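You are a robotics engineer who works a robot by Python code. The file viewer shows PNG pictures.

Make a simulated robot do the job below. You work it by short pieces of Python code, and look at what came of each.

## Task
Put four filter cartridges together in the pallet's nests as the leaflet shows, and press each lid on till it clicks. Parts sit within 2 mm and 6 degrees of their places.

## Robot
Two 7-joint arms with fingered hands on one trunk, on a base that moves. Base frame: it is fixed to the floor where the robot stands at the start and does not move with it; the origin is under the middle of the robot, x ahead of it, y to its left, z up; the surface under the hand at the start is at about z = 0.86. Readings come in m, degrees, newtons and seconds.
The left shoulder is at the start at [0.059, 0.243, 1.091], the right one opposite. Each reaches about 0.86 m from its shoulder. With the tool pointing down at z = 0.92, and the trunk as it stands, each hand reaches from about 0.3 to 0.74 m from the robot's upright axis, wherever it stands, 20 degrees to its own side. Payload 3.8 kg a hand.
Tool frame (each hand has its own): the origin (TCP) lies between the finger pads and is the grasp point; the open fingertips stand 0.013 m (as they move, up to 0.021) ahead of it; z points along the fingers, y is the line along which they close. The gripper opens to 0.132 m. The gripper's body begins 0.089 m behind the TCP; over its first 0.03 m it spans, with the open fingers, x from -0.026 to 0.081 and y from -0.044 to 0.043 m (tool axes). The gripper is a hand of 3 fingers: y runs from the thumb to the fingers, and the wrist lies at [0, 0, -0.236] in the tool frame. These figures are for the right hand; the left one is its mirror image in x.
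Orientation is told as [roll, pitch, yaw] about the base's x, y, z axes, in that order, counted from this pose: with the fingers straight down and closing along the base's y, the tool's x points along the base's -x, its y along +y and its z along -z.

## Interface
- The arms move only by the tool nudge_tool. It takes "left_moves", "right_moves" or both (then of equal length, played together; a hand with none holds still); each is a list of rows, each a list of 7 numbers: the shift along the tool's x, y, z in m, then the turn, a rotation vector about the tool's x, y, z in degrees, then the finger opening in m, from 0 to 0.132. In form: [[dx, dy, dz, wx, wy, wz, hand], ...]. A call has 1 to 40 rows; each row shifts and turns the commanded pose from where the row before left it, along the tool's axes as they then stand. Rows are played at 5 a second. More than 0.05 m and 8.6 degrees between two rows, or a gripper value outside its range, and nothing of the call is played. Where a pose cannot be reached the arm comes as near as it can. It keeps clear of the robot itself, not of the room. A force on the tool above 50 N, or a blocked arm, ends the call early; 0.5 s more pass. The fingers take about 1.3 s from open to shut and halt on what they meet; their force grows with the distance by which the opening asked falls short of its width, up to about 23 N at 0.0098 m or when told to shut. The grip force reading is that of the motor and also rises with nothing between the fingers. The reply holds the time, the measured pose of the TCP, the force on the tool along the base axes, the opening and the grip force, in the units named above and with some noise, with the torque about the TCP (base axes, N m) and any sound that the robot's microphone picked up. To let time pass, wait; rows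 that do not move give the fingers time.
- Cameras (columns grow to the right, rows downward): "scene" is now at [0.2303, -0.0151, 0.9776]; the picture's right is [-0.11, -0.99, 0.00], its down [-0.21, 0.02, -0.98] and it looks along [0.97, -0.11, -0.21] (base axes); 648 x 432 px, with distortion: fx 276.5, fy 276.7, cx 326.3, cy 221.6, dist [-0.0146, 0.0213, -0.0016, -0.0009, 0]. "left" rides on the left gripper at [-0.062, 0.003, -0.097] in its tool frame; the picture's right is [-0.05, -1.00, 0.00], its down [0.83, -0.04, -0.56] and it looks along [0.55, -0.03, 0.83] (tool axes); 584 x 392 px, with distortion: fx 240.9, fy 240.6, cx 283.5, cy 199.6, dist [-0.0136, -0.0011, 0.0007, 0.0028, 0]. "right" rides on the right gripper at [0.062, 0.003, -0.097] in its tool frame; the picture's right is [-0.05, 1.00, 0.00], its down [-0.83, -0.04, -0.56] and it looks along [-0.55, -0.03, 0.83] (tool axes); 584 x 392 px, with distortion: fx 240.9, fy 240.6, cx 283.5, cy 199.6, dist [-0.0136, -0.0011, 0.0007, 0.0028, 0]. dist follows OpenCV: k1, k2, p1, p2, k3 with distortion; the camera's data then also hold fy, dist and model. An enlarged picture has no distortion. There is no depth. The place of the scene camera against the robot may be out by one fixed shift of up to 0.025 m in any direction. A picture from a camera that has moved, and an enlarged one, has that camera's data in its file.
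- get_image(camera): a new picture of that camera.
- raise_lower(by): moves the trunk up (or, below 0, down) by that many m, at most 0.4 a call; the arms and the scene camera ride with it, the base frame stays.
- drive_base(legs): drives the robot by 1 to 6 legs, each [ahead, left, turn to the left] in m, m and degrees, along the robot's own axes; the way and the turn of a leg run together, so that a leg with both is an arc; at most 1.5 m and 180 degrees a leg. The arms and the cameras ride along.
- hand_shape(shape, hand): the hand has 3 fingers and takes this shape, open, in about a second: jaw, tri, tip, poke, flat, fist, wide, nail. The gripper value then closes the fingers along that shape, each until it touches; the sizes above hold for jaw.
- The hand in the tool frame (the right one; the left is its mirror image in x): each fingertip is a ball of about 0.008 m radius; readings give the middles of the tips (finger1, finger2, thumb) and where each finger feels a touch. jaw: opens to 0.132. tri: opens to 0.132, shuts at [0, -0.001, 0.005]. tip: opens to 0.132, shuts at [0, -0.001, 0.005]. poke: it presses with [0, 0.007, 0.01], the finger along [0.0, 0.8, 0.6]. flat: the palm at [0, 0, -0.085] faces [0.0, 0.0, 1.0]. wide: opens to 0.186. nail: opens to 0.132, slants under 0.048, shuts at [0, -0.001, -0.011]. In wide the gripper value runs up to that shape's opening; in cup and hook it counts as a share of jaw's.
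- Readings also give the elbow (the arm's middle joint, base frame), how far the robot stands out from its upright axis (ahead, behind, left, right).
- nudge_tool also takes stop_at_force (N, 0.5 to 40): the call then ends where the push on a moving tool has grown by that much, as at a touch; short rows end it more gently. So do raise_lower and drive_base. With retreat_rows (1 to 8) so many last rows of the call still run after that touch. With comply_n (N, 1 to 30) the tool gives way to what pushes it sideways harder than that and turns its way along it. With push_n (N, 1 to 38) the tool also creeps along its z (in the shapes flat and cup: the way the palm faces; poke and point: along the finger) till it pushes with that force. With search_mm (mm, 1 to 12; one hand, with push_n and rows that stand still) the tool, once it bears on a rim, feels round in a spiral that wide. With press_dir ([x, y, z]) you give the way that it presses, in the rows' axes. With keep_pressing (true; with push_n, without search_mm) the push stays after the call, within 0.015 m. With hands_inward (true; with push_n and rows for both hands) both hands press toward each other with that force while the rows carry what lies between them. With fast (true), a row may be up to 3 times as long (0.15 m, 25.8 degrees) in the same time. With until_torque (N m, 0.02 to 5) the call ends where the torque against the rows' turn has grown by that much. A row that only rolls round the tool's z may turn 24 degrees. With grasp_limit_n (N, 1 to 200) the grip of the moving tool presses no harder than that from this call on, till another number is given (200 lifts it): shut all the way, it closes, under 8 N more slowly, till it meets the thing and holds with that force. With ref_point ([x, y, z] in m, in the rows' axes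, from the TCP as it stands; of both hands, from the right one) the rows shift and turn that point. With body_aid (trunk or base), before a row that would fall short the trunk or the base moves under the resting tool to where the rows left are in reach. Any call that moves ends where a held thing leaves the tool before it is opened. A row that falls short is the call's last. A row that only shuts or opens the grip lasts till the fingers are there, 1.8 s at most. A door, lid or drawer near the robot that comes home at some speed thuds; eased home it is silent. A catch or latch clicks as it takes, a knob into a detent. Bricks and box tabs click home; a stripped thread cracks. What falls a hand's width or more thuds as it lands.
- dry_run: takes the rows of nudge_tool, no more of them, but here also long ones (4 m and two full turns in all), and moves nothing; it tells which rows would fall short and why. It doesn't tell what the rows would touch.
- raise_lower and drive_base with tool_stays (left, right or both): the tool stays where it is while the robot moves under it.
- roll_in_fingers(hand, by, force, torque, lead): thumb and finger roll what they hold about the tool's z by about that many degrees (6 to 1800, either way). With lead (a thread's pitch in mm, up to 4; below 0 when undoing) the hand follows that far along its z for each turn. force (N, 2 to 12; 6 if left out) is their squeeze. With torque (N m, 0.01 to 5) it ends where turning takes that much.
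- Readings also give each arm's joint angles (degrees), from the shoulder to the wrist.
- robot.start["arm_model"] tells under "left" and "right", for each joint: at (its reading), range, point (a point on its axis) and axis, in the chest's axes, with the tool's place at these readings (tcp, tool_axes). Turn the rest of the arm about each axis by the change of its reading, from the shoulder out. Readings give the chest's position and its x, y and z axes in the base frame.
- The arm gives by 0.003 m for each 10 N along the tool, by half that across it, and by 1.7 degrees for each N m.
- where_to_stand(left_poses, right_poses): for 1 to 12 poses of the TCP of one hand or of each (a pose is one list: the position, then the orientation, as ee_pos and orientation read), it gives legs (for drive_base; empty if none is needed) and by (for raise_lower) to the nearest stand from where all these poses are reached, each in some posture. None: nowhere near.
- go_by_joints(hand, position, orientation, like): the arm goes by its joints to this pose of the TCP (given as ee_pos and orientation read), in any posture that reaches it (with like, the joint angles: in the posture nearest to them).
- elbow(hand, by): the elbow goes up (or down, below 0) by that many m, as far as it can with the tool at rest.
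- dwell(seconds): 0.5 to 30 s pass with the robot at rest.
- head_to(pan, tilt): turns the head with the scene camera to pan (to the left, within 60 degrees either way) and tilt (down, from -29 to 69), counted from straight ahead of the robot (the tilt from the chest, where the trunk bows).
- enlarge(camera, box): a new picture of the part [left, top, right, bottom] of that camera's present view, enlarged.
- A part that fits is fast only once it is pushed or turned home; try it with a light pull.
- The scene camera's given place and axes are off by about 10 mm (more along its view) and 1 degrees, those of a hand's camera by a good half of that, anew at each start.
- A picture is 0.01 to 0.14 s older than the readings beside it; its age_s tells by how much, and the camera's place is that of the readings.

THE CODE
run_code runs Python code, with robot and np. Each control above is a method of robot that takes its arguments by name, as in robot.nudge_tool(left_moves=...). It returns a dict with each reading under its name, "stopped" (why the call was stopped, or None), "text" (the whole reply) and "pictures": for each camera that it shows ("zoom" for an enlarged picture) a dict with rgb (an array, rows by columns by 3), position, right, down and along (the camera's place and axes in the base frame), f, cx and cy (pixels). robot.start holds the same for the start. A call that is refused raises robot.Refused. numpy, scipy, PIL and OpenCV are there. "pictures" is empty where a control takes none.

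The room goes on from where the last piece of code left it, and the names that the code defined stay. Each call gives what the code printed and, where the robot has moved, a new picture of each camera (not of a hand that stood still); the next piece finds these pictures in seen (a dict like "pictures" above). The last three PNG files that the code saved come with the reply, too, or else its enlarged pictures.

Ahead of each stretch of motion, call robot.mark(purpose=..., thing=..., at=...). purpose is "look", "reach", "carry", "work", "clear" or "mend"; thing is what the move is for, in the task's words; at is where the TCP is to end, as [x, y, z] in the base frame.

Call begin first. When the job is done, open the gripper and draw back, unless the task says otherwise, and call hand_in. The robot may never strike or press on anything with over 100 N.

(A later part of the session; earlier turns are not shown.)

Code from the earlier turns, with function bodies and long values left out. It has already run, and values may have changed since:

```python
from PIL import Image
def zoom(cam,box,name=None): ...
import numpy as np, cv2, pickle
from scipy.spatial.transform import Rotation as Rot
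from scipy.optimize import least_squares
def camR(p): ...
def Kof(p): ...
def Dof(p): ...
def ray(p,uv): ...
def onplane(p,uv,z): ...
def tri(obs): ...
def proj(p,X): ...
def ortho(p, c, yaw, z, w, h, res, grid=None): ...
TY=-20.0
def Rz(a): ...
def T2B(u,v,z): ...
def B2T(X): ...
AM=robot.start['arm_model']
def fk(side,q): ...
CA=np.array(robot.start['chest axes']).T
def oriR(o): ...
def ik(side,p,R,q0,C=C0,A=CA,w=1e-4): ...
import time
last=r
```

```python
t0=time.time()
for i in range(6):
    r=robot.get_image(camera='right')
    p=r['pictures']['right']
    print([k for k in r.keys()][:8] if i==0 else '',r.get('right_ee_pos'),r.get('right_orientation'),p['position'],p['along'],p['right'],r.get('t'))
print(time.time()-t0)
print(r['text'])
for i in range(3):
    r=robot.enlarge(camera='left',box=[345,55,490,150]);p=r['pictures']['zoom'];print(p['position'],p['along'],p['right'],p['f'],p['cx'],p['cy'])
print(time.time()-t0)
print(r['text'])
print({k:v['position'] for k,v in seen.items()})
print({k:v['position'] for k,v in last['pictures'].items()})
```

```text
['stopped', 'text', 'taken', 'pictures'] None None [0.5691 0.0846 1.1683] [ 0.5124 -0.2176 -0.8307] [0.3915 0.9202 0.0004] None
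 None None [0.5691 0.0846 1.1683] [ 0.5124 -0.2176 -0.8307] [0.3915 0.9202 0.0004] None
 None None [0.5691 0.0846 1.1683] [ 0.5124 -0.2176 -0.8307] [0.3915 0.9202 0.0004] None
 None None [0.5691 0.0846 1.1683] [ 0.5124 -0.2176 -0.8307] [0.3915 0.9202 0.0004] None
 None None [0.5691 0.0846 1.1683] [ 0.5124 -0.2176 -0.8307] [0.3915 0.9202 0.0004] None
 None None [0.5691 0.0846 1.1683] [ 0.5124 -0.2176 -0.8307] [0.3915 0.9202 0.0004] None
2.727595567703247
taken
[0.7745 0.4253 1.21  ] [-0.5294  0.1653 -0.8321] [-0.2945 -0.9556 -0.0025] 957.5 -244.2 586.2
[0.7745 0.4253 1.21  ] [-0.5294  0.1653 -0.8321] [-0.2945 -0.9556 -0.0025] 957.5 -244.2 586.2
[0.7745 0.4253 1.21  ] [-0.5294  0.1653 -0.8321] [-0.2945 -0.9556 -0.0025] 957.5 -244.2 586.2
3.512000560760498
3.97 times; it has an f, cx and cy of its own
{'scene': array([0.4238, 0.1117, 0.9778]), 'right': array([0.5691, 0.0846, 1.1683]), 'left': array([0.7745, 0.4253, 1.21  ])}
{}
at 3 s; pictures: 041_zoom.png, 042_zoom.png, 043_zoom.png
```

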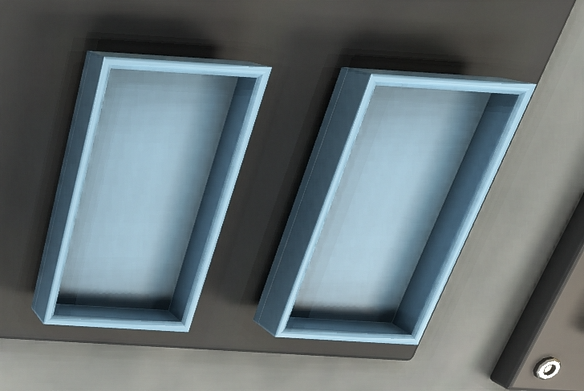

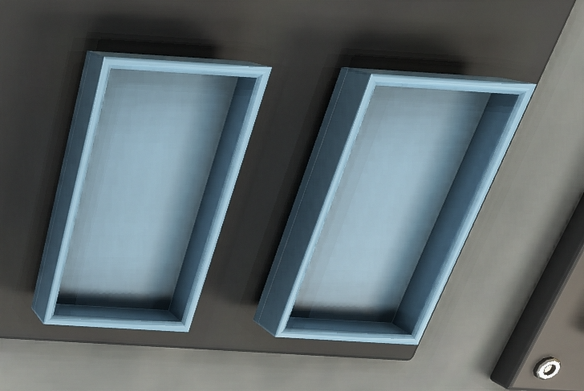

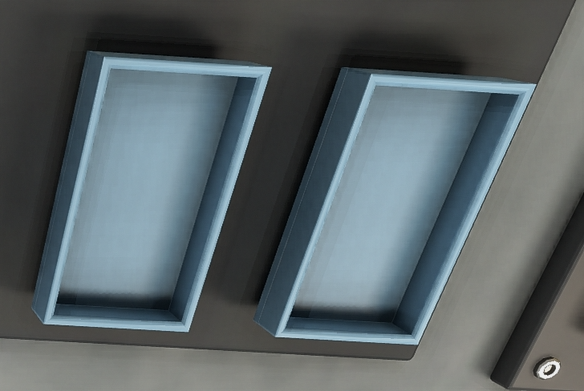

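```python
def camposes():
    o={}
    for c in ('left','right','scene'):
        p=robot.get_image(camera=c)['pictures'][c];o[c]=p
    return o
a=camposes()
r=robot.dwell(seconds=0.5)
b=camposes()
for c in a: print(c,a[c]['position'],b[c]['position'],a[c]['along'],b[c]['along'],a[c]['right'],b[c]['right'])
for k in ('left_ee_pos','right_ee_pos','left_orientation','right_orientation','chest position','robot x, y, heading'): print(k,last[k],r[k])
for c in a:
    A=cv2.cvtColor(a[c]['rgb'],cv2.COLOR_RGB2GRAY).astype(np.float32);B=cv2.cvtColor(b[c]['rgb'],cv2.COLOR_RGB2GRAY).astype(np.float32)
    print(c,cv2.phaseCorrelate(A[:150],B[:150]) if c!='scene' else cv2.phaseCorrelate(A[200:],B[200:]))
last=r
```

```text
left [0.7745 0.4253 1.21  ] [0.7745 0.4261 1.2091] [-0.5294  0.1653 -0.8321] [-0.5303  0.163  -0.832 ] [-0.2945 -0.9556 -0.0025] [-0.2933 -0.956  -0.0004]
right [0.5691 0.0846 1.1683] [0.5689 0.0848 1.1677] [ 0.5124 -0.2176 -0.8307] [ 0.5132 -0.2169 -0.8304] [0.3915 0.9202 0.0004] [0.3899 0.9209 0.0004]
scene [0.4238 0.1117 0.9778] [0.4244 0.1122 0.9777] [ 0.8742 -0.437  -0.2115] [ 0.8741 -0.4371 -0.2118] [-0.4472 -0.8944 -0.0005] [-0.4473 -0.8944 -0.0001]
left_ee_pos [0.7144, 0.4438, 1.1131] [0.7151, 0.4433, 1.1126]
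right_ee_pos [0.6272, 0.0619, 1.0718] [0.6286, 0.0608, 1.0706]
left_orientation [-0.1, -0.1, -20.1] [-0.1, -0.1, -20.1]
right_orientation [0.0, -0.2, -20.0] [0.0, -0.1, -20.2]
chest position [0.2441, 0.1924, 1.1011] [0.2449, 0.1937, 1.1014]
robot x, y, heading [0.2093, 0.2034, -20.0] [0.2096, 0.2036, -20.0]
left ((0.022317407758578156, 0.24471954272031837), 0.9756298365275065)
right ((-0.18386966737750754, -0.23914241772811806), 0.9681707583957249)
scene ((0.25545185836102746, -0.006092434723598217), 0.9869429521109342)
at 3 s; pictures: scene
```

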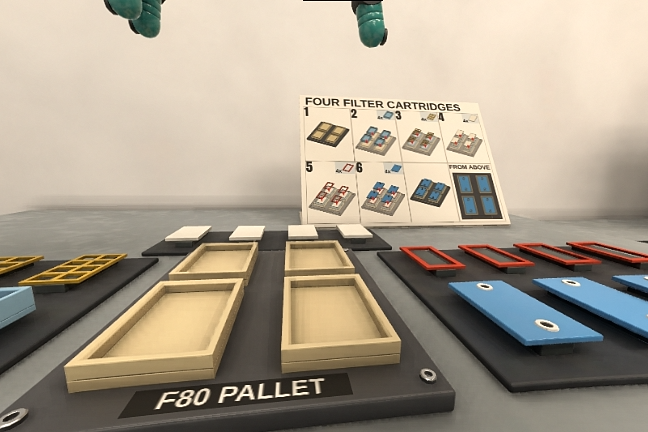

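```python
CAMN={'left':np.array([-0.062,0.003,-0.097]),'right':np.array([0.062,0.003,-0.097])}
# nominal camera axes in the tool frame, from the start data
def toolR_start(s):
    p,R,_=fk(s,AM[s]['at']);return CA@R
for s in ('left','right'):
    print(s,camR(robot.start['pictures'][s])@toolR_start(s), camR(b[s])@oriR(last[s+'_orientation']))
za=zoom('left',[85,140,185,240],'a.png')
zb=zoom('left',[385,170,485,270],'b.png')
zc=zoom('scene',[95,0,185,60],'c.png')
```

```text
left [[-0.0519 -0.9986 -0.0006]
 [ 0.8302 -0.0428 -0.5558]
 [ 0.5551 -0.0294  0.8314]] [[-0.0531 -0.9986  0.0022]
 [ 0.83   -0.0454 -0.5561]
 [ 0.5555 -0.0277  0.8311]]
right [[-0.0517  0.9987  0.0007]
 [-0.8309 -0.0426 -0.5548]
 [-0.554  -0.0293  0.832 ]] [[-0.0479  0.9989 -0.0003]
 [-0.8304 -0.04   -0.5558]
 [-0.5551 -0.0264  0.8314]]
at 3 s; pictures: a.png, b.png, c.png
```

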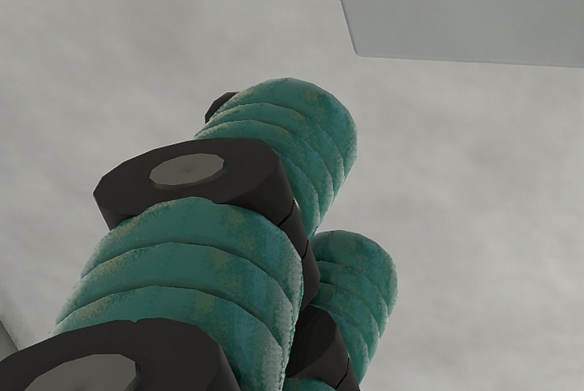

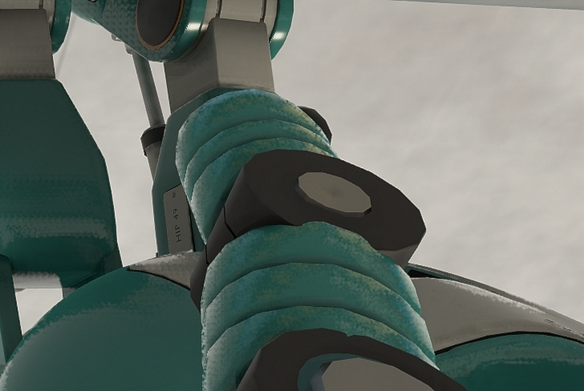

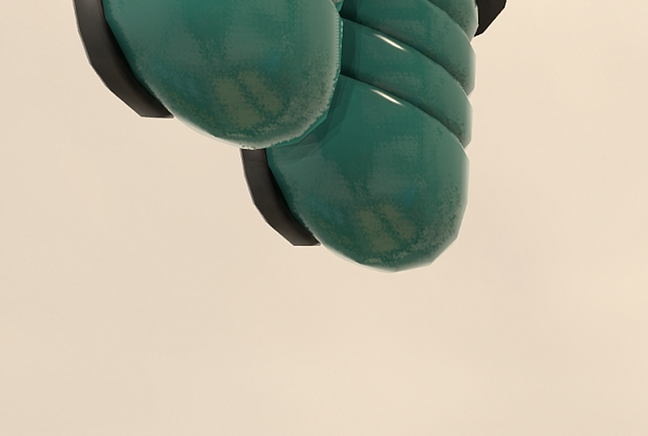

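```python
def orth(M):
    U,_,Vt=np.linalg.svd(M);return U@Vt
CAMR={'left':orth(np.array([[-0.0518,-0.99865,0],[0.8305,-0.0427,-0.5553],[0.5545,-0.0293,0.8317]])),
      'right':orth(np.array([[-0.0518,0.99865,0],[-0.8305,-0.0427,-0.5553],[-0.5545,-0.0293,0.8317]]))}
def toolpose(side,p):
    R=orth(camR(p)).T@CAMR[side]
    return np.array(p['position'])-R@CAMN[side],R
tipz={}
tipz['l_f']=za;tipz['l_t']=zb
tipz['r_f']=zoom('right',[395,120,495,220]);tipz['r_t']=zoom('right',[75,150,175,230])
tipz['s_f']=zoom('scene',[90,0,190,50]);tipz['s_t']=zoom('scene',[325,0,425,60])
def show(ims,name,cols=2):
    h=max(i.shape[0] for i in ims);w=max(i.shape[1] for i in ims)
    rows=(len(ims)+cols-1)//cols
    M=np.zeros((rows*h,cols*w,3),np.uint8)
    for k,i in enumerate(ims): M[k//cols*h:k//cols*h+i.shape[0],k%cols*w:k%cols*w+i.shape[1]]=i
    Image.fromarray(M).save(name)
ims=[]
for k,z in tipz.items():
    side='left' if k[0]=='l' else 'right'
    tp,tR=toolpose(side,b[side])
    im=z['rgb'].copy()
    for t in last[side+'_fingertips']:
        X=tp+tR@np.array(t);uv=proj(z,X)[0];d=np.linalg.norm(X-z['position'])
        cv2.circle(im,(int(uv[0]),int(uv[1])),int(z['f']*0.008/d),(255,0,0),1)
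    ims.append(im)
show(ims,'a.png')
```

```text
at 3 s; pictures: a.png
```

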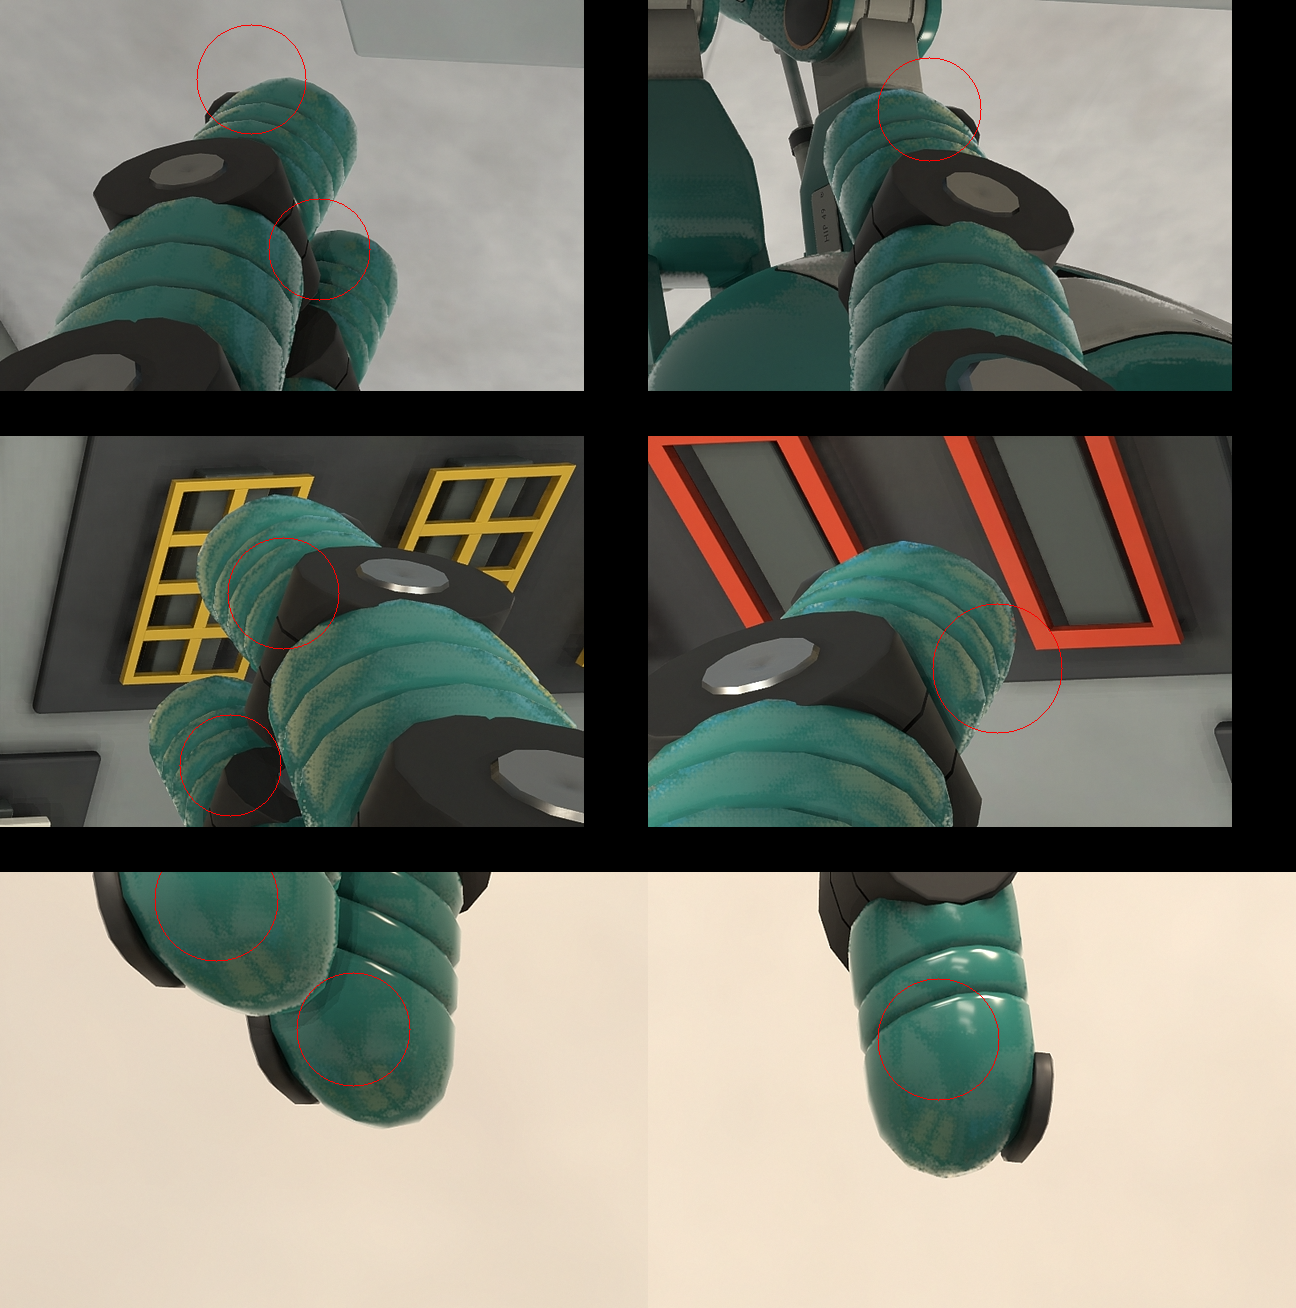

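```python
from scipy.ndimage import map_coordinates, gaussian_filter, gaussian_filter1d
def samp(img,uv):
    return np.stack([map_coordinates(img[...,c].astype(np.float32),[uv[...,1],uv[...,0]],order=1,mode='nearest') for c in range(3)],-1)
def snap(img,pts,cen,k=5):
    out=[]
    for p in pts:
        p=np.array(p,float);n=p-cen;n/=np.linalg.norm(n);t=np.array([-n[1],n[0]])
        s=np.arange(-k,k+.01,0.25)
        pr=np.mean([samp(img,p+s[:,None]*n+o*t) for o in (-2,-1,0,1,2)],0)
        g=np.linalg.norm(gaussian_filter1d(pr,3,axis=0,order=1),axis=1)
        out.append(p+n*s[np.argmax(g)])
    return np.array(out)
man={('l_f',0):([(250,86),(265,80),(290,78),(320,87),(342,105),(354,125),(357,150)],(290,145)),
('l_f',1):([(322,232),(340,230),(362,234),(383,248),(394,265),(397,285)],(340,290)),
('l_t',2):([(275,97),(252,90),(228,90),(203,99),(186,117),(177,140)],(240,150)),
('r_f',0):([(318,69),(295,61),(270,59),(245,65),(222,79),(205,101),(197,128)],(270,130)),
('r_f',1):([(228,241),(205,241),(182,249),(163,264),(152,285),(149,308)],(212,303)),
('r_t',2):([(208,115),(230,108),(255,105),(290,112),(325,128),(352,153),(365,185)],(275,195)),
('s_f',0):([(335,75),(322,112),(300,132),(270,143),(240,141),(205,130),(185,117)],(245,55)),
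('s_f',1):([(454,165),(451,195),(440,225),(420,247),(390,255),(360,251),(330,238)],(370,175)),
('s_t',2):([(218,215),(226,250),(243,278),(270,298),(298,305),(325,298),(350,280)],(298,215))}
tipobs=[];ims={k:z['rgb'].copy() for k,z in tipz.items()}
for (k,i),(pts,cen) in man.items():
    z=tipz[k];P=snap(z['rgb'],pts,np.array(cen,float))
    n=np.c_[(P[:,0]-z['cx'])/z['f'],(P[:,1]-z['cy'])/z['f'],np.ones(len(P))];n/=np.linalg.norm(n,axis=1)[:,None]
    c=np.linalg.lstsq(n,np.ones(len(n)),rcond=None)[0];ang=np.arccos(1/np.linalg.norm(c));c/=np.linalg.norm(c)
    side='left' if k[0]=='l' else 'right'
    tp,tR=toolpose(side,b[side]);X=tp+tR@np.array(last[side+'_fingertips'][i]);d=np.linalg.norm(X-z['position'])
    print(k,i,'r',round(np.sin(ang)*d*1000,2),'d',round(d,4),'off mm',(c*d-camR(z)@(X-z['position']))*1000)
    tipobs.append((k[0],side,i,n,X))
    for p in P: cv2.circle(ims[k],(int(round(p[0])),int(round(p[1]))),2,(255,0,0),-1)
show(list(ims.values()),'a.png')
```

```text
l_f 0 r 7.1 d 0.1338 off mm [2.9117 6.6368 2.7885]
l_f 1 r 7.18 d 0.1442 off mm [1.816  4.5048 0.9084]
l_t 2 r 8.42 d 0.142 off mm [-3.2811  5.7622  1.8759]
r_f 0 r 7.64 d 0.1332 off mm [-1.3271 -3.6783  0.1983]
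r_f 1 r 7.68 d 0.1442 off mm [-1.625  -4.2064  0.9737]
r_t 2 r 8.62 d 0.1411 off mm [-5.916  -3.9418 -3.9724]
s_f 0 r 8.08 d 0.234 off mm [ 0.5648 -0.2067  0.244 ]
s_f 1 r 8.11 d 0.255 off mm [ 0.5028 -0.1699  0.203 ]
s_t 2 r 8.72 d 0.2321 off mm [1.5629 2.8748 1.7467]
at 3 s; pictures: a.png
```

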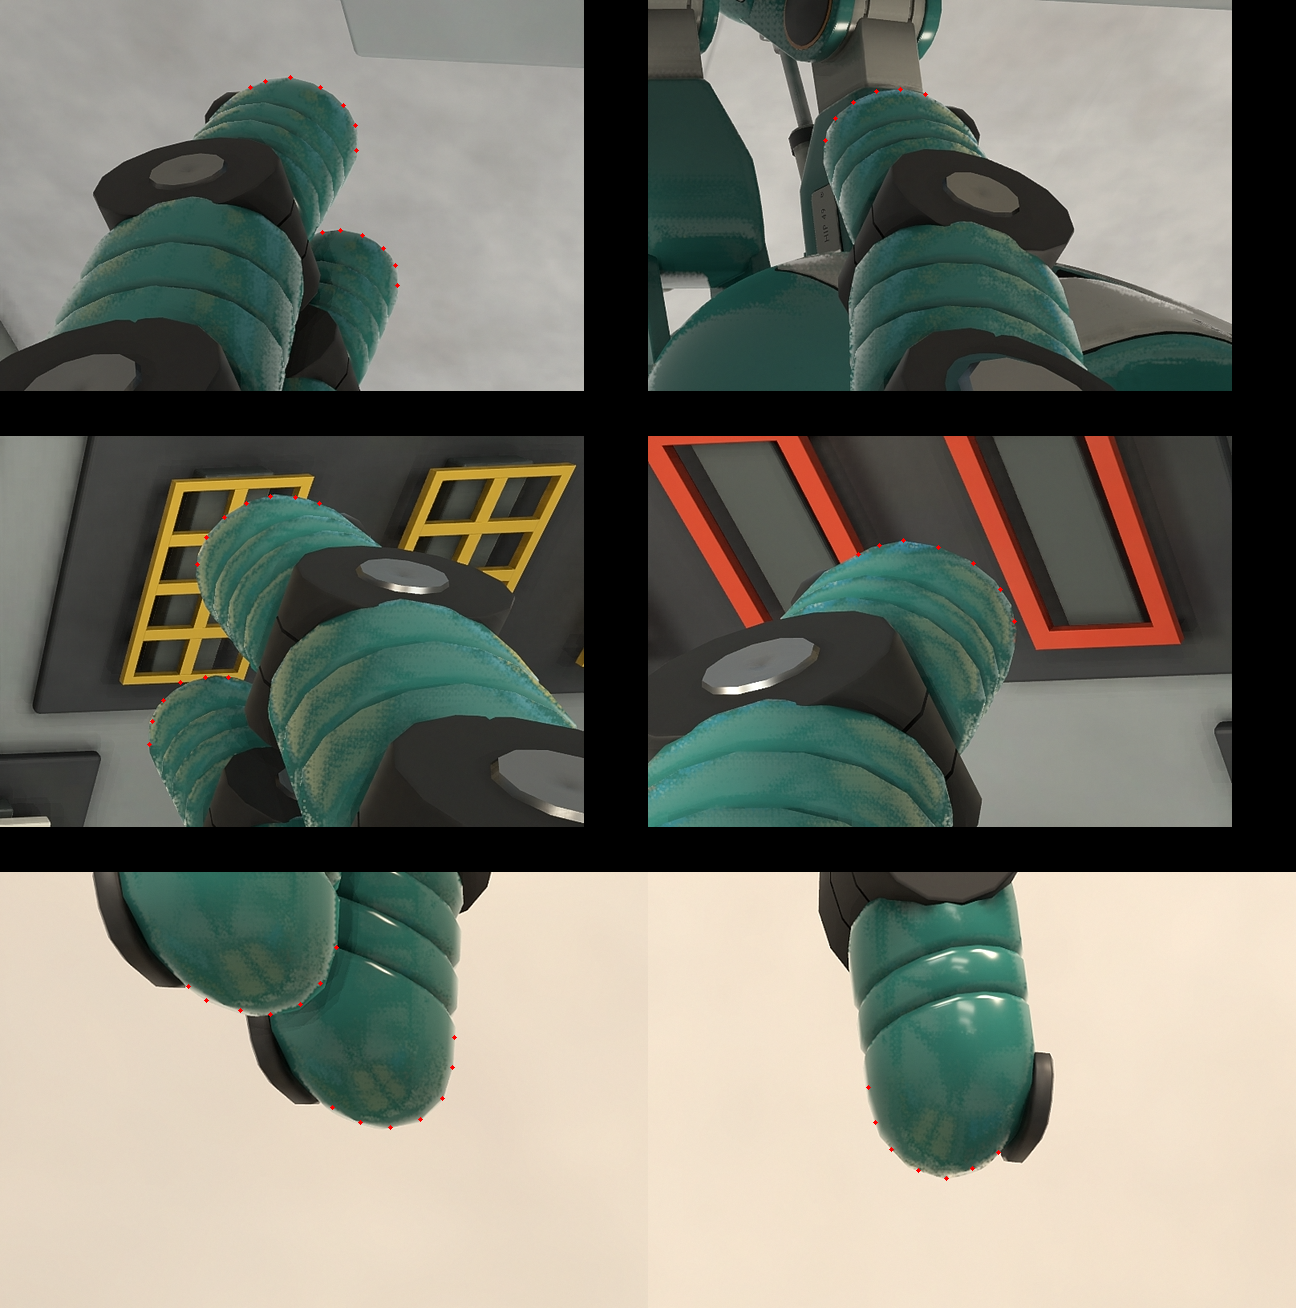

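```python
# corrections: true camera = given camera moved by t (camera axes) and turned by w (camera axes)
CORR={'left':np.zeros(6),'right':np.zeros(6),'scene':np.zeros(6)}
CORR['left'][:3]=[0,-0.006,-0.002];CORR['right'][:3]=[0.0035,0.004,0.002];CORR['scene'][:3]=[-0.001,-0.001,-0.001]
def cc(v,corr=None):
    c=CORR[v['cam']] if corr is None else corr
    R=v['R'];o=v['position']+R.T@c[:3];R=Rot.from_rotvec(c[3:]).as_matrix().T@R
    return o,R
def pj(v,X,oR=None):
    o,R=cc(v) if oR is None else oR
    c=(np.asarray(X)-o)@R.T
    return np.stack([v['f']*c[...,0]/c[...,2]+v['cx'],v['f']*c[...,1]/c[...,2]+v['cy']],-1)
def mkview(cam,z):
    v=dict(z);v['cam']=cam;v['R']=orth(camR(z));v['position']=np.array(z['position'],float);return v
TYP={'nest':dict(L=.096,W=.066,z=.884,t=.012),'hous':dict(L=.080,W=.050,z=.889,t=.016),'grid':dict(L=.074,W=.044,z=.876,t=.0025),
     'pad':dict(L=.074,W=.044,z=.877,t=.004),'seal':dict(L=.074,W=.044,z=.876,t=.0025),'lid':dict(L=.080,W=.050,z=.876,t=.003)}
OBJ={}
def addo(n,ty,u,v): p=T2B(u,v,0);OBJ[n]=dict(ty=ty,x=p[0],y=p[1],a=TY)
for i,(u,v) in enumerate([(.055,-.034),(.055,.063),(-.055,-.034),(-.055,.063)]): addo('nest%d'%i,'nest',u,v)
for i in range(4):
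    addo('hous%d'%i,'hous',-.064,.192+.081*i);addo('grid%d'%i,'grid',.055,.192+.081*i)
    addo('pad%d'%i,'pad',.187,.133-.081*i);addo('seal%d'%i,'seal',.055,-.167-.081*i);addo('lid%d'%i,'lid',-.064,-.167-.081*i)
SG=np.array([[1,1],[-1,1],[-1,-1],[1,-1.]])
def corners(o,T=None):
    T=TYP[o['ty']] if T is None else T
    a=np.radians(o['a']);c,s=np.cos(a),np.sin(a)
    q=SG*[T['L']/2,T['W']/2];z=o.get('z',T['z'])
    top=np.c_[o['x']+c*q[:,0]-s*q[:,1],o['y']+s*q[:,0]+c*q[:,1],np.full(4,z)]
    return np.r_[top,top-[0,0,T['t']]]
def overlay(cam,p,names=None):
    v=mkview(cam,p);o,R=cc(v);q=dict(p);q['position']=o;q['right'],q['down'],q['along']=R
    im=cv2.resize(p['rgb'],None,fx=2,fy=2,interpolation=cv2.INTER_CUBIC)
    for n,ob in OBJ.items():
        if names and n not in names: continue
        uv=proj(q,corners(ob))*2+.5
        if np.abs(uv).max()<4000: cv2.polylines(im,[np.round(uv[:4]*8).astype(np.int32)],True,(255,0,255),1,cv2.LINE_AA,3)
    return im
for c,n in (('left','a.png'),('right','b.png'),('scene','c.png')): Image.fromarray(overlay(c,b[c])).save(n)
```

```text
at 3 s; pictures: a.png, b.png, c.png
```

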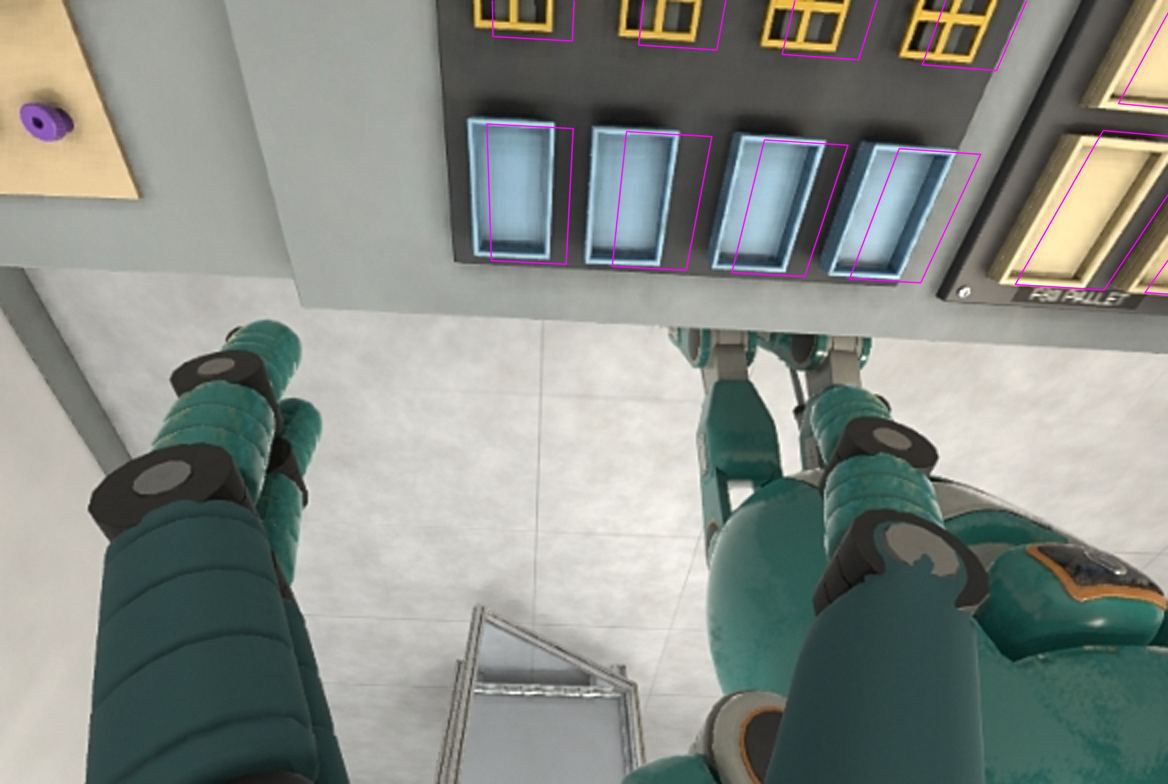

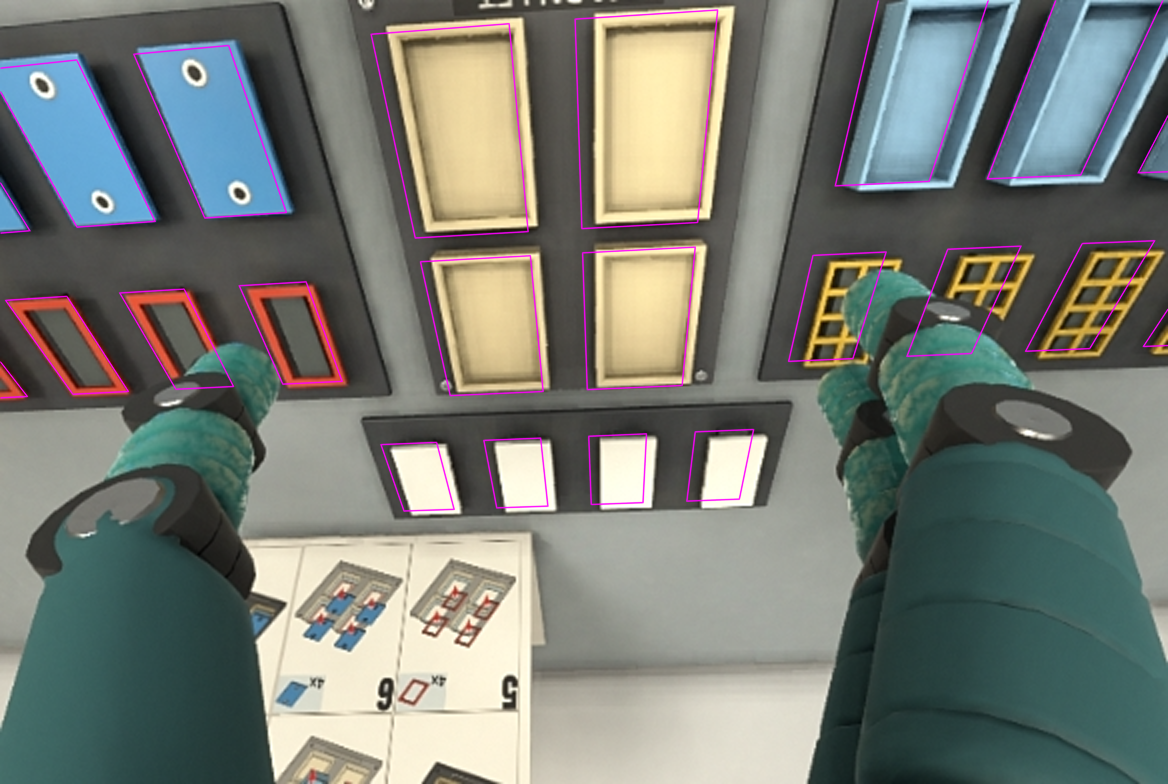

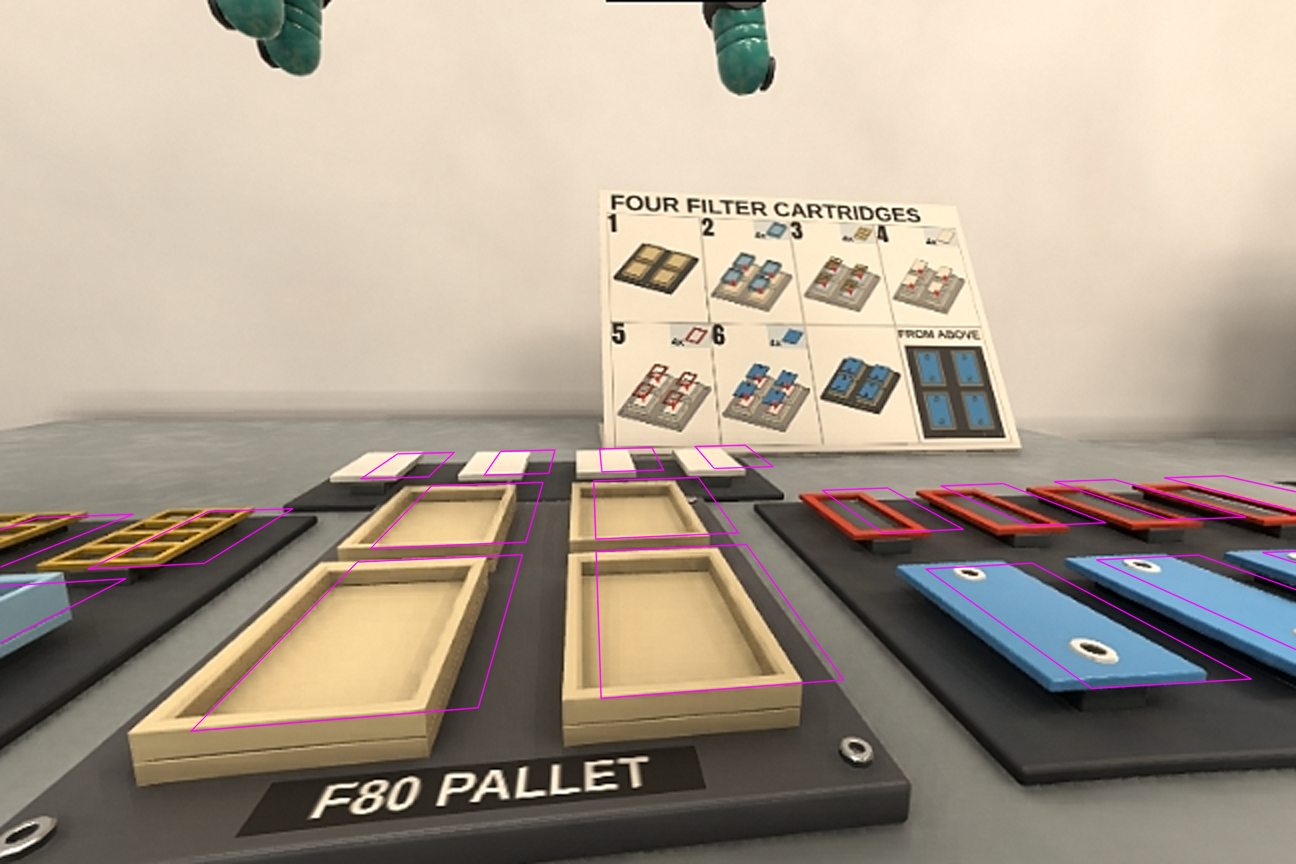

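```python
MC={'scene':{'nest3':{0:(320,562),1:(129,734),2:(428,713),3:(488,559)},'nest2':{0:(568,553),1:(563,699),2:(801,683),3:(717,548)},
'nest1':{0:(402,486),1:(338,549),3:(516,485)},'nest0':{0:(572,483),1:(569,542),2:(709,538),3:(674,481)},
'lid0':{0:(897,566),1:(1054,684),2:(1206,673),3:(1003,563)},'seal0':{0:(800,493),1:(854,534),2:(929,531),3:(861,492)},
'grid0':{0:(163,511),1:(38,563),2:(150,559),3:(252,509)},'pad0':{0:(362,452),1:(330,474),2:(395,473),3:(421,452)},
'pad3':{0:(672,449),1:(690,468),2:(746,467),3:(721,449)},'hous0':{3:(62,573)}},
'right':{'nest2':{2:(386,25),1:(523,18),0:(537,227),3:(425,232)},'nest3':{2:(595,14),1:(736,7),0:(711,219),3:(595,224)},
'nest0':{2:(430,257),1:(541,252),0:(549,389),3:(455,392)},'nest1':{2:(596,250),1:(707,245),0:(692,384),3:(595,387)},
'lid0':{2:(136,49),1:(234,43),0:(290,212),3:(205,217)},'seal0':{2:(246,288),1:(315,285),0:(346,385),3:(285,388)},
'pad0':{2:(711,437),1:(767,435),0:(753,506),3:(701,508)},'pad3':{2:(391,447),1:(446,445),0:(461,514),3:(411,516)},
'hous0':{0:(952,187),3:(859,191)},'grid2':{2:(1095,254),1:(1165,251),0:(1102,355),3:(1040,357)}},
'left':{'hous3':{0:(468,119),3:(554,123),2:(551,260),1:(474,257)},'hous2':{0:(593,127),3:(680,131),2:(661,266),1:(586,263)},
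'hous1':{0:(740,135),3:(826,139),2:(787,272),1:(713,268)},'hous0':{0:(873,144),3:(954,149),2:(901,280),1:(832,276)},
'nest3':{0:(1067,135),1:(1001,283),2:(1086,287)},'grid0':{1:(902,59),2:(976,62)},'grid3':{1:(474,28),2:(553,32)}}}
BV={c:mkview(c,b[c]) for c in b}
cobs=[]
for c in MC:
    for n in MC[c]:
        for k,uv in MC[c][n].items():
            u=cv2.undistortPoints((np.array([[uv]],float)-.5)/2,Kof(b[c]),Dof(b[c]))[0,0]
            cobs.append((c,n,k,u))
CN={'l':'left','r':'right','s':'scene'}
TIPS=[(BV[CN[k]],n,X,0.0088 if i==2 else 0.008) for k,side,i,n,X in tipobs]
def tipres(corr):
    res=[]
    for v,n,X,rad in TIPS:
        o,R=cc(v,corr[v['cam']]);c=R@(X-o)
        res.append((np.linalg.norm(np.cross(n,c),axis=1)-rad)/(0.0003 if v['cam']!='scene' else 0.0006))
    return np.concatenate(res)
names=list(OBJ);tys=list(TYP);cams=['left','right','scene']
def pack():
    return np.r_[np.concatenate([CORR[c] for c in cams]),np.concatenate([[TYP[t][k] for k in 'LWzt'] for t in tys]),np.concatenate([[OBJ[n]['x'],OBJ[n]['y'],OBJ[n]['a']*.001] for n in names])]
def unpack(x):
    for i,c in enumerate(cams): CORR[c]=x[6*i:6*i+6].copy()
    for i,t in enumerate(tys):
        for j,k in enumerate('LWzt'): TYP[t][k]=x[18+4*i+j]
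    o=18+4*len(tys)
    for i,n in enumerate(names): OBJ[n]['x'],OBJ[n]['y']=x[o+3*i:o+3*i+2];OBJ[n]['a']=x[o+3*i+2]*1000
for n in names:
    p=Rz(TY)@np.array([0,.011,0]);OBJ[n]['x']+=p[0];OBJ[n]['y']+=p[1]
x0=pack()
sig=np.r_[[.005]*3+[.01]*3,[.005]*3+[.01]*3,[.015]*3+[.02]*3,[.005,.005,.01,.002]*len(tys),[.01,.01,.001]*len(names)]
xp=x0.copy();xp[:18]=0
def f(x):
    unpack(x);res=[]
    oR={c:cc(BV[c]) for c in cams};C={n:corners(OBJ[n]) for n in names}
    for c,n,k,u in cobs:
        o,R=oR[c];p=R@(C[n][k]-o);res.append((p[:2]/p[2]-u)*250/0.5)
    return np.r_[np.concatenate(res),tipres(CORR),(x-xp)/sig]
s=least_squares(f,x0,x_scale=sig,loss='soft_l1');unpack(s.x)
print(s.cost,len(s.fun));print({c:(CORR[c][:3]*1000,np.degrees(CORR[c][3:])) for c in cams})
def report():
    for t in tys: print(t,{k:round(v*1000,2) for k,v in TYP[t].items()})
    for n in OBJ: print(n,np.round(B2T([OBJ[n]['x'],OBJ[n]['y'],0])[:2]*1000,1),round(OBJ[n]['a'],2),end=' | ')
report();print(tipres(CORR).round(1))
```

```text
121.71680211490097 368
{'left': (array([ 0.4545, -7.113 , -6.7714]), array([-0.4058, -0.0138,  0.2067])), 'right': (array([2.8762, 3.0937, 5.5491]), array([ 0.0888,  0.723 , -0.3773])), 'scene': (array([-3.7918, -0.4238,  0.3602]), array([ 0.6157,  1.1648, -0.6526]))}
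nest {'L': np.float64(93.52), 'W': np.float64(63.74), 'z': np.float64(886.29), 't': np.float64(12.0)}
hous {'L': np.float64(80.46), 'W': np.float64(50.38), 'z': np.float64(891.23), 't': np.float64(16.0)}
grid {'L': np.float64(70.69), 'W': np.float64(42.82), 'z': np.float64(878.17), 't': np.float64(2.5)}
pad {'L': np.float64(74.36), 'W': np.float64(42.1), 'z': np.float64(880.67), 't': np.float64(4.0)}
seal {'L': np.float64(73.04), 'W': np.float64(42.32), 'z': np.float64(878.09), 't': np.float64(2.5)}
lid {'L': np.float64(79.45), 'W': np.float64(49.91), 'z': np.float64(879.21), 't': np.float64(3.0)}
nest0 [ 51.6 -24.2] -20.25 | nest1 [51.7 72.2] -19.68 | nest2 [-56.2 -24.3] -20.07 | nest3 [-56.4  72. ] -19.86 | hous0 [-62.6 204.8] -19.21 | grid0 [ 56.4 203.8] -18.88 | pad0 [188.  147.8] -18.33 | seal0 [  57.8 -156.5] -20.6 | lid0 [ -61.9 -158.2] -19.93 | hous1 [-61.5 284.9] -19.32 | grid1 [ 55. 284.] -20.0 | pad1 [187.  63.] -20.0 | seal1 [  55. -237.] -20.0 | lid1 [ -64. -237.] -20.0 | hous2 [-61.7 371.2] -19.19 | grid2 [ 56.2 364.8] -19.22 | pad2 [187. -18.] -20.0 | seal2 [  55. -318.] -20.0 | lid2 [ -64. -318.] -20.0 | hous3 [-61.  444.9] -19.94 | grid3 [ 58.  444.4] -19.98 | pad3 [186.7 -96. ] -20.26 | seal3 [  55. -399.] -20.0 | lid3 [ -64. -399.] -20.0 | [-2.6 -1.8 -0.3 -0.1  0.5  0.9  0.4  4.6  4.1  2.3 -0.1 -2.  -5.  -0.3 -0.  -0.2 -0.4  0.  -0.1 -2.1 -2.  -1.1 -1.  -0.9 -0.9 -1.   3.   3.2  4.5  2.2  0.7
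 -0.5 -0.6  0.1  0.8  0.1 -0.3 -0.3 -0.4 -0.2 -0.4  0.   0.4  0.2  0.7  0.3  0.3 -0.3 -0.2 -0.   0.1 -0.1 -0.2 -0.2 -0.3 -0.3 -0.2  0.4 -0.1  0. ]
at 3 s; pictures: none, as the robot has not moved
```

```python
SIZE={'scene':(648,432),'left':(584,392),'right':(584,392)}
def truecam(cam,p):
    v=mkview(cam,p);o,R=cc(v);q=dict(p);q['position']=o;q['right'],q['down'],q['along']=R;return q
def zoom_pts(cam,p,X,mar=8,minw=100):
    uv=proj(truecam(cam,p),X);W,H=SIZE[cam]
    lo=np.maximum(uv.min(0)-mar,0);hi=np.minimum(uv.max(0)+mar,[W,H])
    if (hi-lo).min()<2*mar: return None
    c=(lo+hi)/2;w=max(hi[0]-lo[0],(hi[1]-lo[1])*W/H,minw);h=w*H/W
    box=[max(0,c[0]-w/2),max(0,c[1]-h/2),min(W,c[0]+w/2),min(H,c[1]+h/2)]
    return mkview(cam,zoom(cam,[int(round(x)) for x in box]))
def inside(ty,c):
    R,G,B=c[...,0],c[...,1],c[...,2];S=R+G+B+15
    if ty=='nest': return ((R-B)/S>0.085)&(S>150)&(R>=G)
    if ty=='hous': return ((B-R)/S>0.03)&(B>G-3)&(S>110)
    if ty=='lid': return ((B-R)/S>0.12)&(B>G+4)
    if ty=='grid': return ((R-B)/S>0.22)&(R>G)&(G>0.55*R)
    if ty=='seal': return ((R-G)/S>0.17)
    if ty=='pad': return (S>430)&(np.abs(R-B)/S<0.085)
def sil_edges(C,o):
    # silhouette edges of a box (corner index pairs) seen from o
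    cen=C.mean(0);vis=[]
    for i in range(4):
        j=(i+1)%4;m=(C[i]+C[j]+C[i+4]+C[j+4])/4;vis.append((o-m)@(m-cen)>0)
    E=[]
    for i in range(4):
        j=(i+1)%4
        E.append((i+4,j+4) if vis[i] else (i,j))
        if vis[i]!=vis[i-1]: E.append((i,i+4))
    return E
def find_edges(v,C,ty,mm=2.0,N=14,edges=None,ins=None):
    oR=cc(v);uv=pj(v,C,oR);cen=uv.mean(0);H,W=v['rgb'].shape[:2];out=[]
    if 'f32' not in v: v['f32']=v['rgb'].astype(np.float32)
    for i,j in (edges or sil_edges(C,oR[0])):
        Lp=np.linalg.norm(uv[j]-uv[i])
        if Lp<14: continue
        t=(uv[j]-uv[i])/Lp;n=np.array([-t[1],t[0]])
        if n@(uv[i]-cen)<0:n=-n
        k=max(4,mm*1e-3*v['f']/np.linalg.norm(C[i]-oR[0]));s=np.arange(-k-4,k+4.01,0.5)
        m=N if j!=i+4 else 3
        for a in (np.linspace(.08,.92,m) if m>3 else (.35,.5,.65)):
            p=uv[i]+a*(uv[j]-uv[i]);P=p+s[:,None]*n
            if P[:,0].min()<2 or P[:,1].min()<2 or P[:,0].max()>W-3 or P[:,1].max()>H-3: continue
            PP=(P[None]+np.array([-2,-1,0,1,2.])[:,None,None]*t).astype(np.float32)
            pr=cv2.remap(v['f32'],PP[...,0],PP[...,1],cv2.INTER_LINEAR).mean(0)
            I=(ins or inside)(ty,pr)
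            idx=[q for q in range(7,len(s)-8) if I[q-3:q+1].all() and not I[q+1:q+7].any()]
            if not idx: continue
            q=min(idx,key=lambda q:abs(s[q]))
            ci=pr[q-6:q-3].mean(0);co=pr[q+5:q+8].mean(0)
            if co[1]-co[0]>14 and co[1]>co[2]-2: continue   # finger
            d=ci-co
            if d@d<400: continue
            w=np.clip((pr[q-5:q+7]-co)@d/(d@d),0,1)
            out.append((i,j,p+n*(s[q-5]-.25+w.sum()*.5)))
    return out
def edge_res(v,C,E,oR):
    # distance of edge points from the projected edges, in mm at the object
    i,j,P=E;uv=pj(v,C,oR);t=uv[j]-uv[i];t/=np.linalg.norm(t,axis=1)[:,None]
    return (t[:,0]*(P[:,1]-uv[i,1])-t[:,1]*(P[:,0]-uv[i,0]))*((C[i]+C[j])/2-oR[0]).dot(oR[1][2])/v['f']*1000
def packE(out): return (np.array([e[0] for e in out],int),np.array([e[1] for e in out],int),np.array([e[2] for e in out]))
def drawfit(v,C,E):
    im=v['rgb'].copy();uv=pj(v,C)
    for i,j in sil_edges(C,cc(v)[0]): cv2.line(im,tuple(np.round(uv[i]*8).astype(int)),tuple(np.round(uv[j]*8).astype(int)),(255,0,255),1,cv2.LINE_AA,3)
    if E is not None:
        for p in E[2]: cv2.circle(im,tuple(np.round(p*8).astype(int)),14,(0,255,0),-1,cv2.LINE_AA,3)
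    return im
OBS=[]
for c,ns in (('left',['hous0','hous1','hous2','hous3','nest3','grid0','grid1','grid2','grid3']),
             ('right',['nest0','nest1','nest2','nest3','hous0','hous1','grid0','grid2','pad0','pad1','pad2','pad3','seal0','seal1','seal2','lid0','lid1']),
             ('scene',['nest0','nest1','nest2','nest3','hous0','grid0','pad0','pad1','pad2','pad3','seal0','seal1','seal2','lid0','lid1'])):
    for n in ns:
        v=zoom_pts(c,b[c],corners(OBJ[n]))
        if v is not None: OBS.append(dict(v=v,n=n,k=0))
def refind(mm,obs=None):
    for ob in (OBS if obs is None else obs):
        o=OBJ[ob['n']];e=find_edges(ob['v'],corners(o),o['ty'],mm);ob['E']=packE(e) if e else None
refind(3)
def fE(x):
    unpack(x);res=[]
    for ob in OBS:
        if ob['E'] is None: continue
        res.append(edge_res(ob['v'],corners(OBJ[ob['n']]),ob['E'],cc(ob['v']))/0.2)
    return np.r_[np.concatenate(res),tipres(CORR),(x-xp)/sig]
for it,mm in enumerate((3,1.5,1)):
    refind(mm)
    s=least_squares(fE,pack(),x_scale=sig,loss='cauchy' if it else 'soft_l1',max_nfev=12);unpack(s.x);print(s.cost,len(s.fun))
print({c:(CORR[c][:3]*1000,np.degrees(CORR[c][3:])) for c in cams});report();print(tipres(CORR).round(1))
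def showobs(obs,name,cols=4,sc=0.6):
    show([cv2.resize(drawfit(ob['v'],corners(OBJ[ob['n']]),ob['E']),None,fx=sc,fy=sc,interpolation=cv2.INTER_AREA) for ob in obs],name,cols)
for c,nm in zip(cams,('a.png','b.png','c.png')): showobs([ob for ob in OBS if ob['v']['cam']==c],nm)
```

```text
782.2638383146679 1881
244.77038809175787 1966
134.1635833547515 1921
{'left': (array([ 2.6249, -6.1594, -8.0746]), array([-0.3149, -0.114 , -0.0229])), 'right': (array([3.5632, 3.789 , 5.9848]), array([ 0.213 ,  0.4621, -0.0329])), 'scene': (array([-4.5773, -0.546 ,  1.2966]), array([ 0.7303,  1.3072, -0.5516]))}
nest {'L': np.float64(92.66), 'W': np.float64(62.74), 'z': np.float64(887.52), 't': np.float64(13.67)}
hous {'L': np.float64(79.87), 'W': np.float64(49.97), 'z': np.float64(892.89), 't': np.float64(17.54)}
grid {'L': np.float64(72.05), 'W': np.float64(42.39), 'z': np.float64(878.44), 't': np.float64(2.94)}
pad {'L': np.float64(71.9), 'W': np.float64(40.56), 'z': np.float64(880.22), 't': np.float64(4.21)}
seal {'L': np.float64(72.2), 'W': np.float64(42.4), 'z': np.float64(878.47), 't': np.float64(2.95)}
lid {'L': np.float64(79.51), 'W': np.float64(49.39), 'z': np.float64(881.52), 't': np.float64(3.71)}
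nest0 [ 51.3 -24.3] -20.29 | nest1 [51.7 71.7] -20.26 | nest2 [-56.6 -23.9] -20.26 | nest3 [-56.1  72.2] -20.3 | hous0 [-61.4 204.1] -20.32 | grid0 [ 58.5 203.5] -20.31 | pad0 [190.7 147.2] -19.49 | seal0 [  56.8 -156.2] -20.22 | lid0 [ -63.2 -155.5] -20.32 | hous1 [-61. 284.] -20.33 | grid1 [ 55.1 283.5] -20.12 | pad1 [187.6  63.8] -20.14 | seal1 [  56.4 -236.2] -20.21 | lid1 [ -63.6 -235.4] -20.31 | hous2 [-61.3 370.2] -19.27 | grid2 [ 59.3 363.3] -20.35 | pad2 [187.3 -17.7] -20.25 | seal2 [  56.1 -316.1] -20.22 | lid2 [ -64. -318.] -20.0 | hous3 [-60.2 444.1] -20.29 | grid3 [ 59.7 443.4] -20.3 | pad3 [186.9 -97.6] -20.24 | seal3 [  55. -399.] -20.0 | lid3 [ -64. -399.] -20.0 | [-6.1 -4.8 -2.3 -0.5  1.7  3.4  4.   0.3  0.5 -0.  -0.5 -0.5 -1.7  2.2 -0.1 -2.8 -5.5 -7.  -7.9 -5.2 -5.4 -4.6 -4.  -3.3 -2.1 -0.9 -0.1  0.4  2.2  0.7  0.3
  0.3 -0.9 -0.1  0.8  0.4  0.1  0.3  0.3  0.4  0.1  0.3  0.5  0.1  0.4 -0.   1.   0.3  0.2  0.2  0.  -0.3 -0.7  0.1 -0.1 -0.2 -0.2  0.3 -0.3 -0.3]
at 3 s; pictures: a.png, b.png, c.png
```

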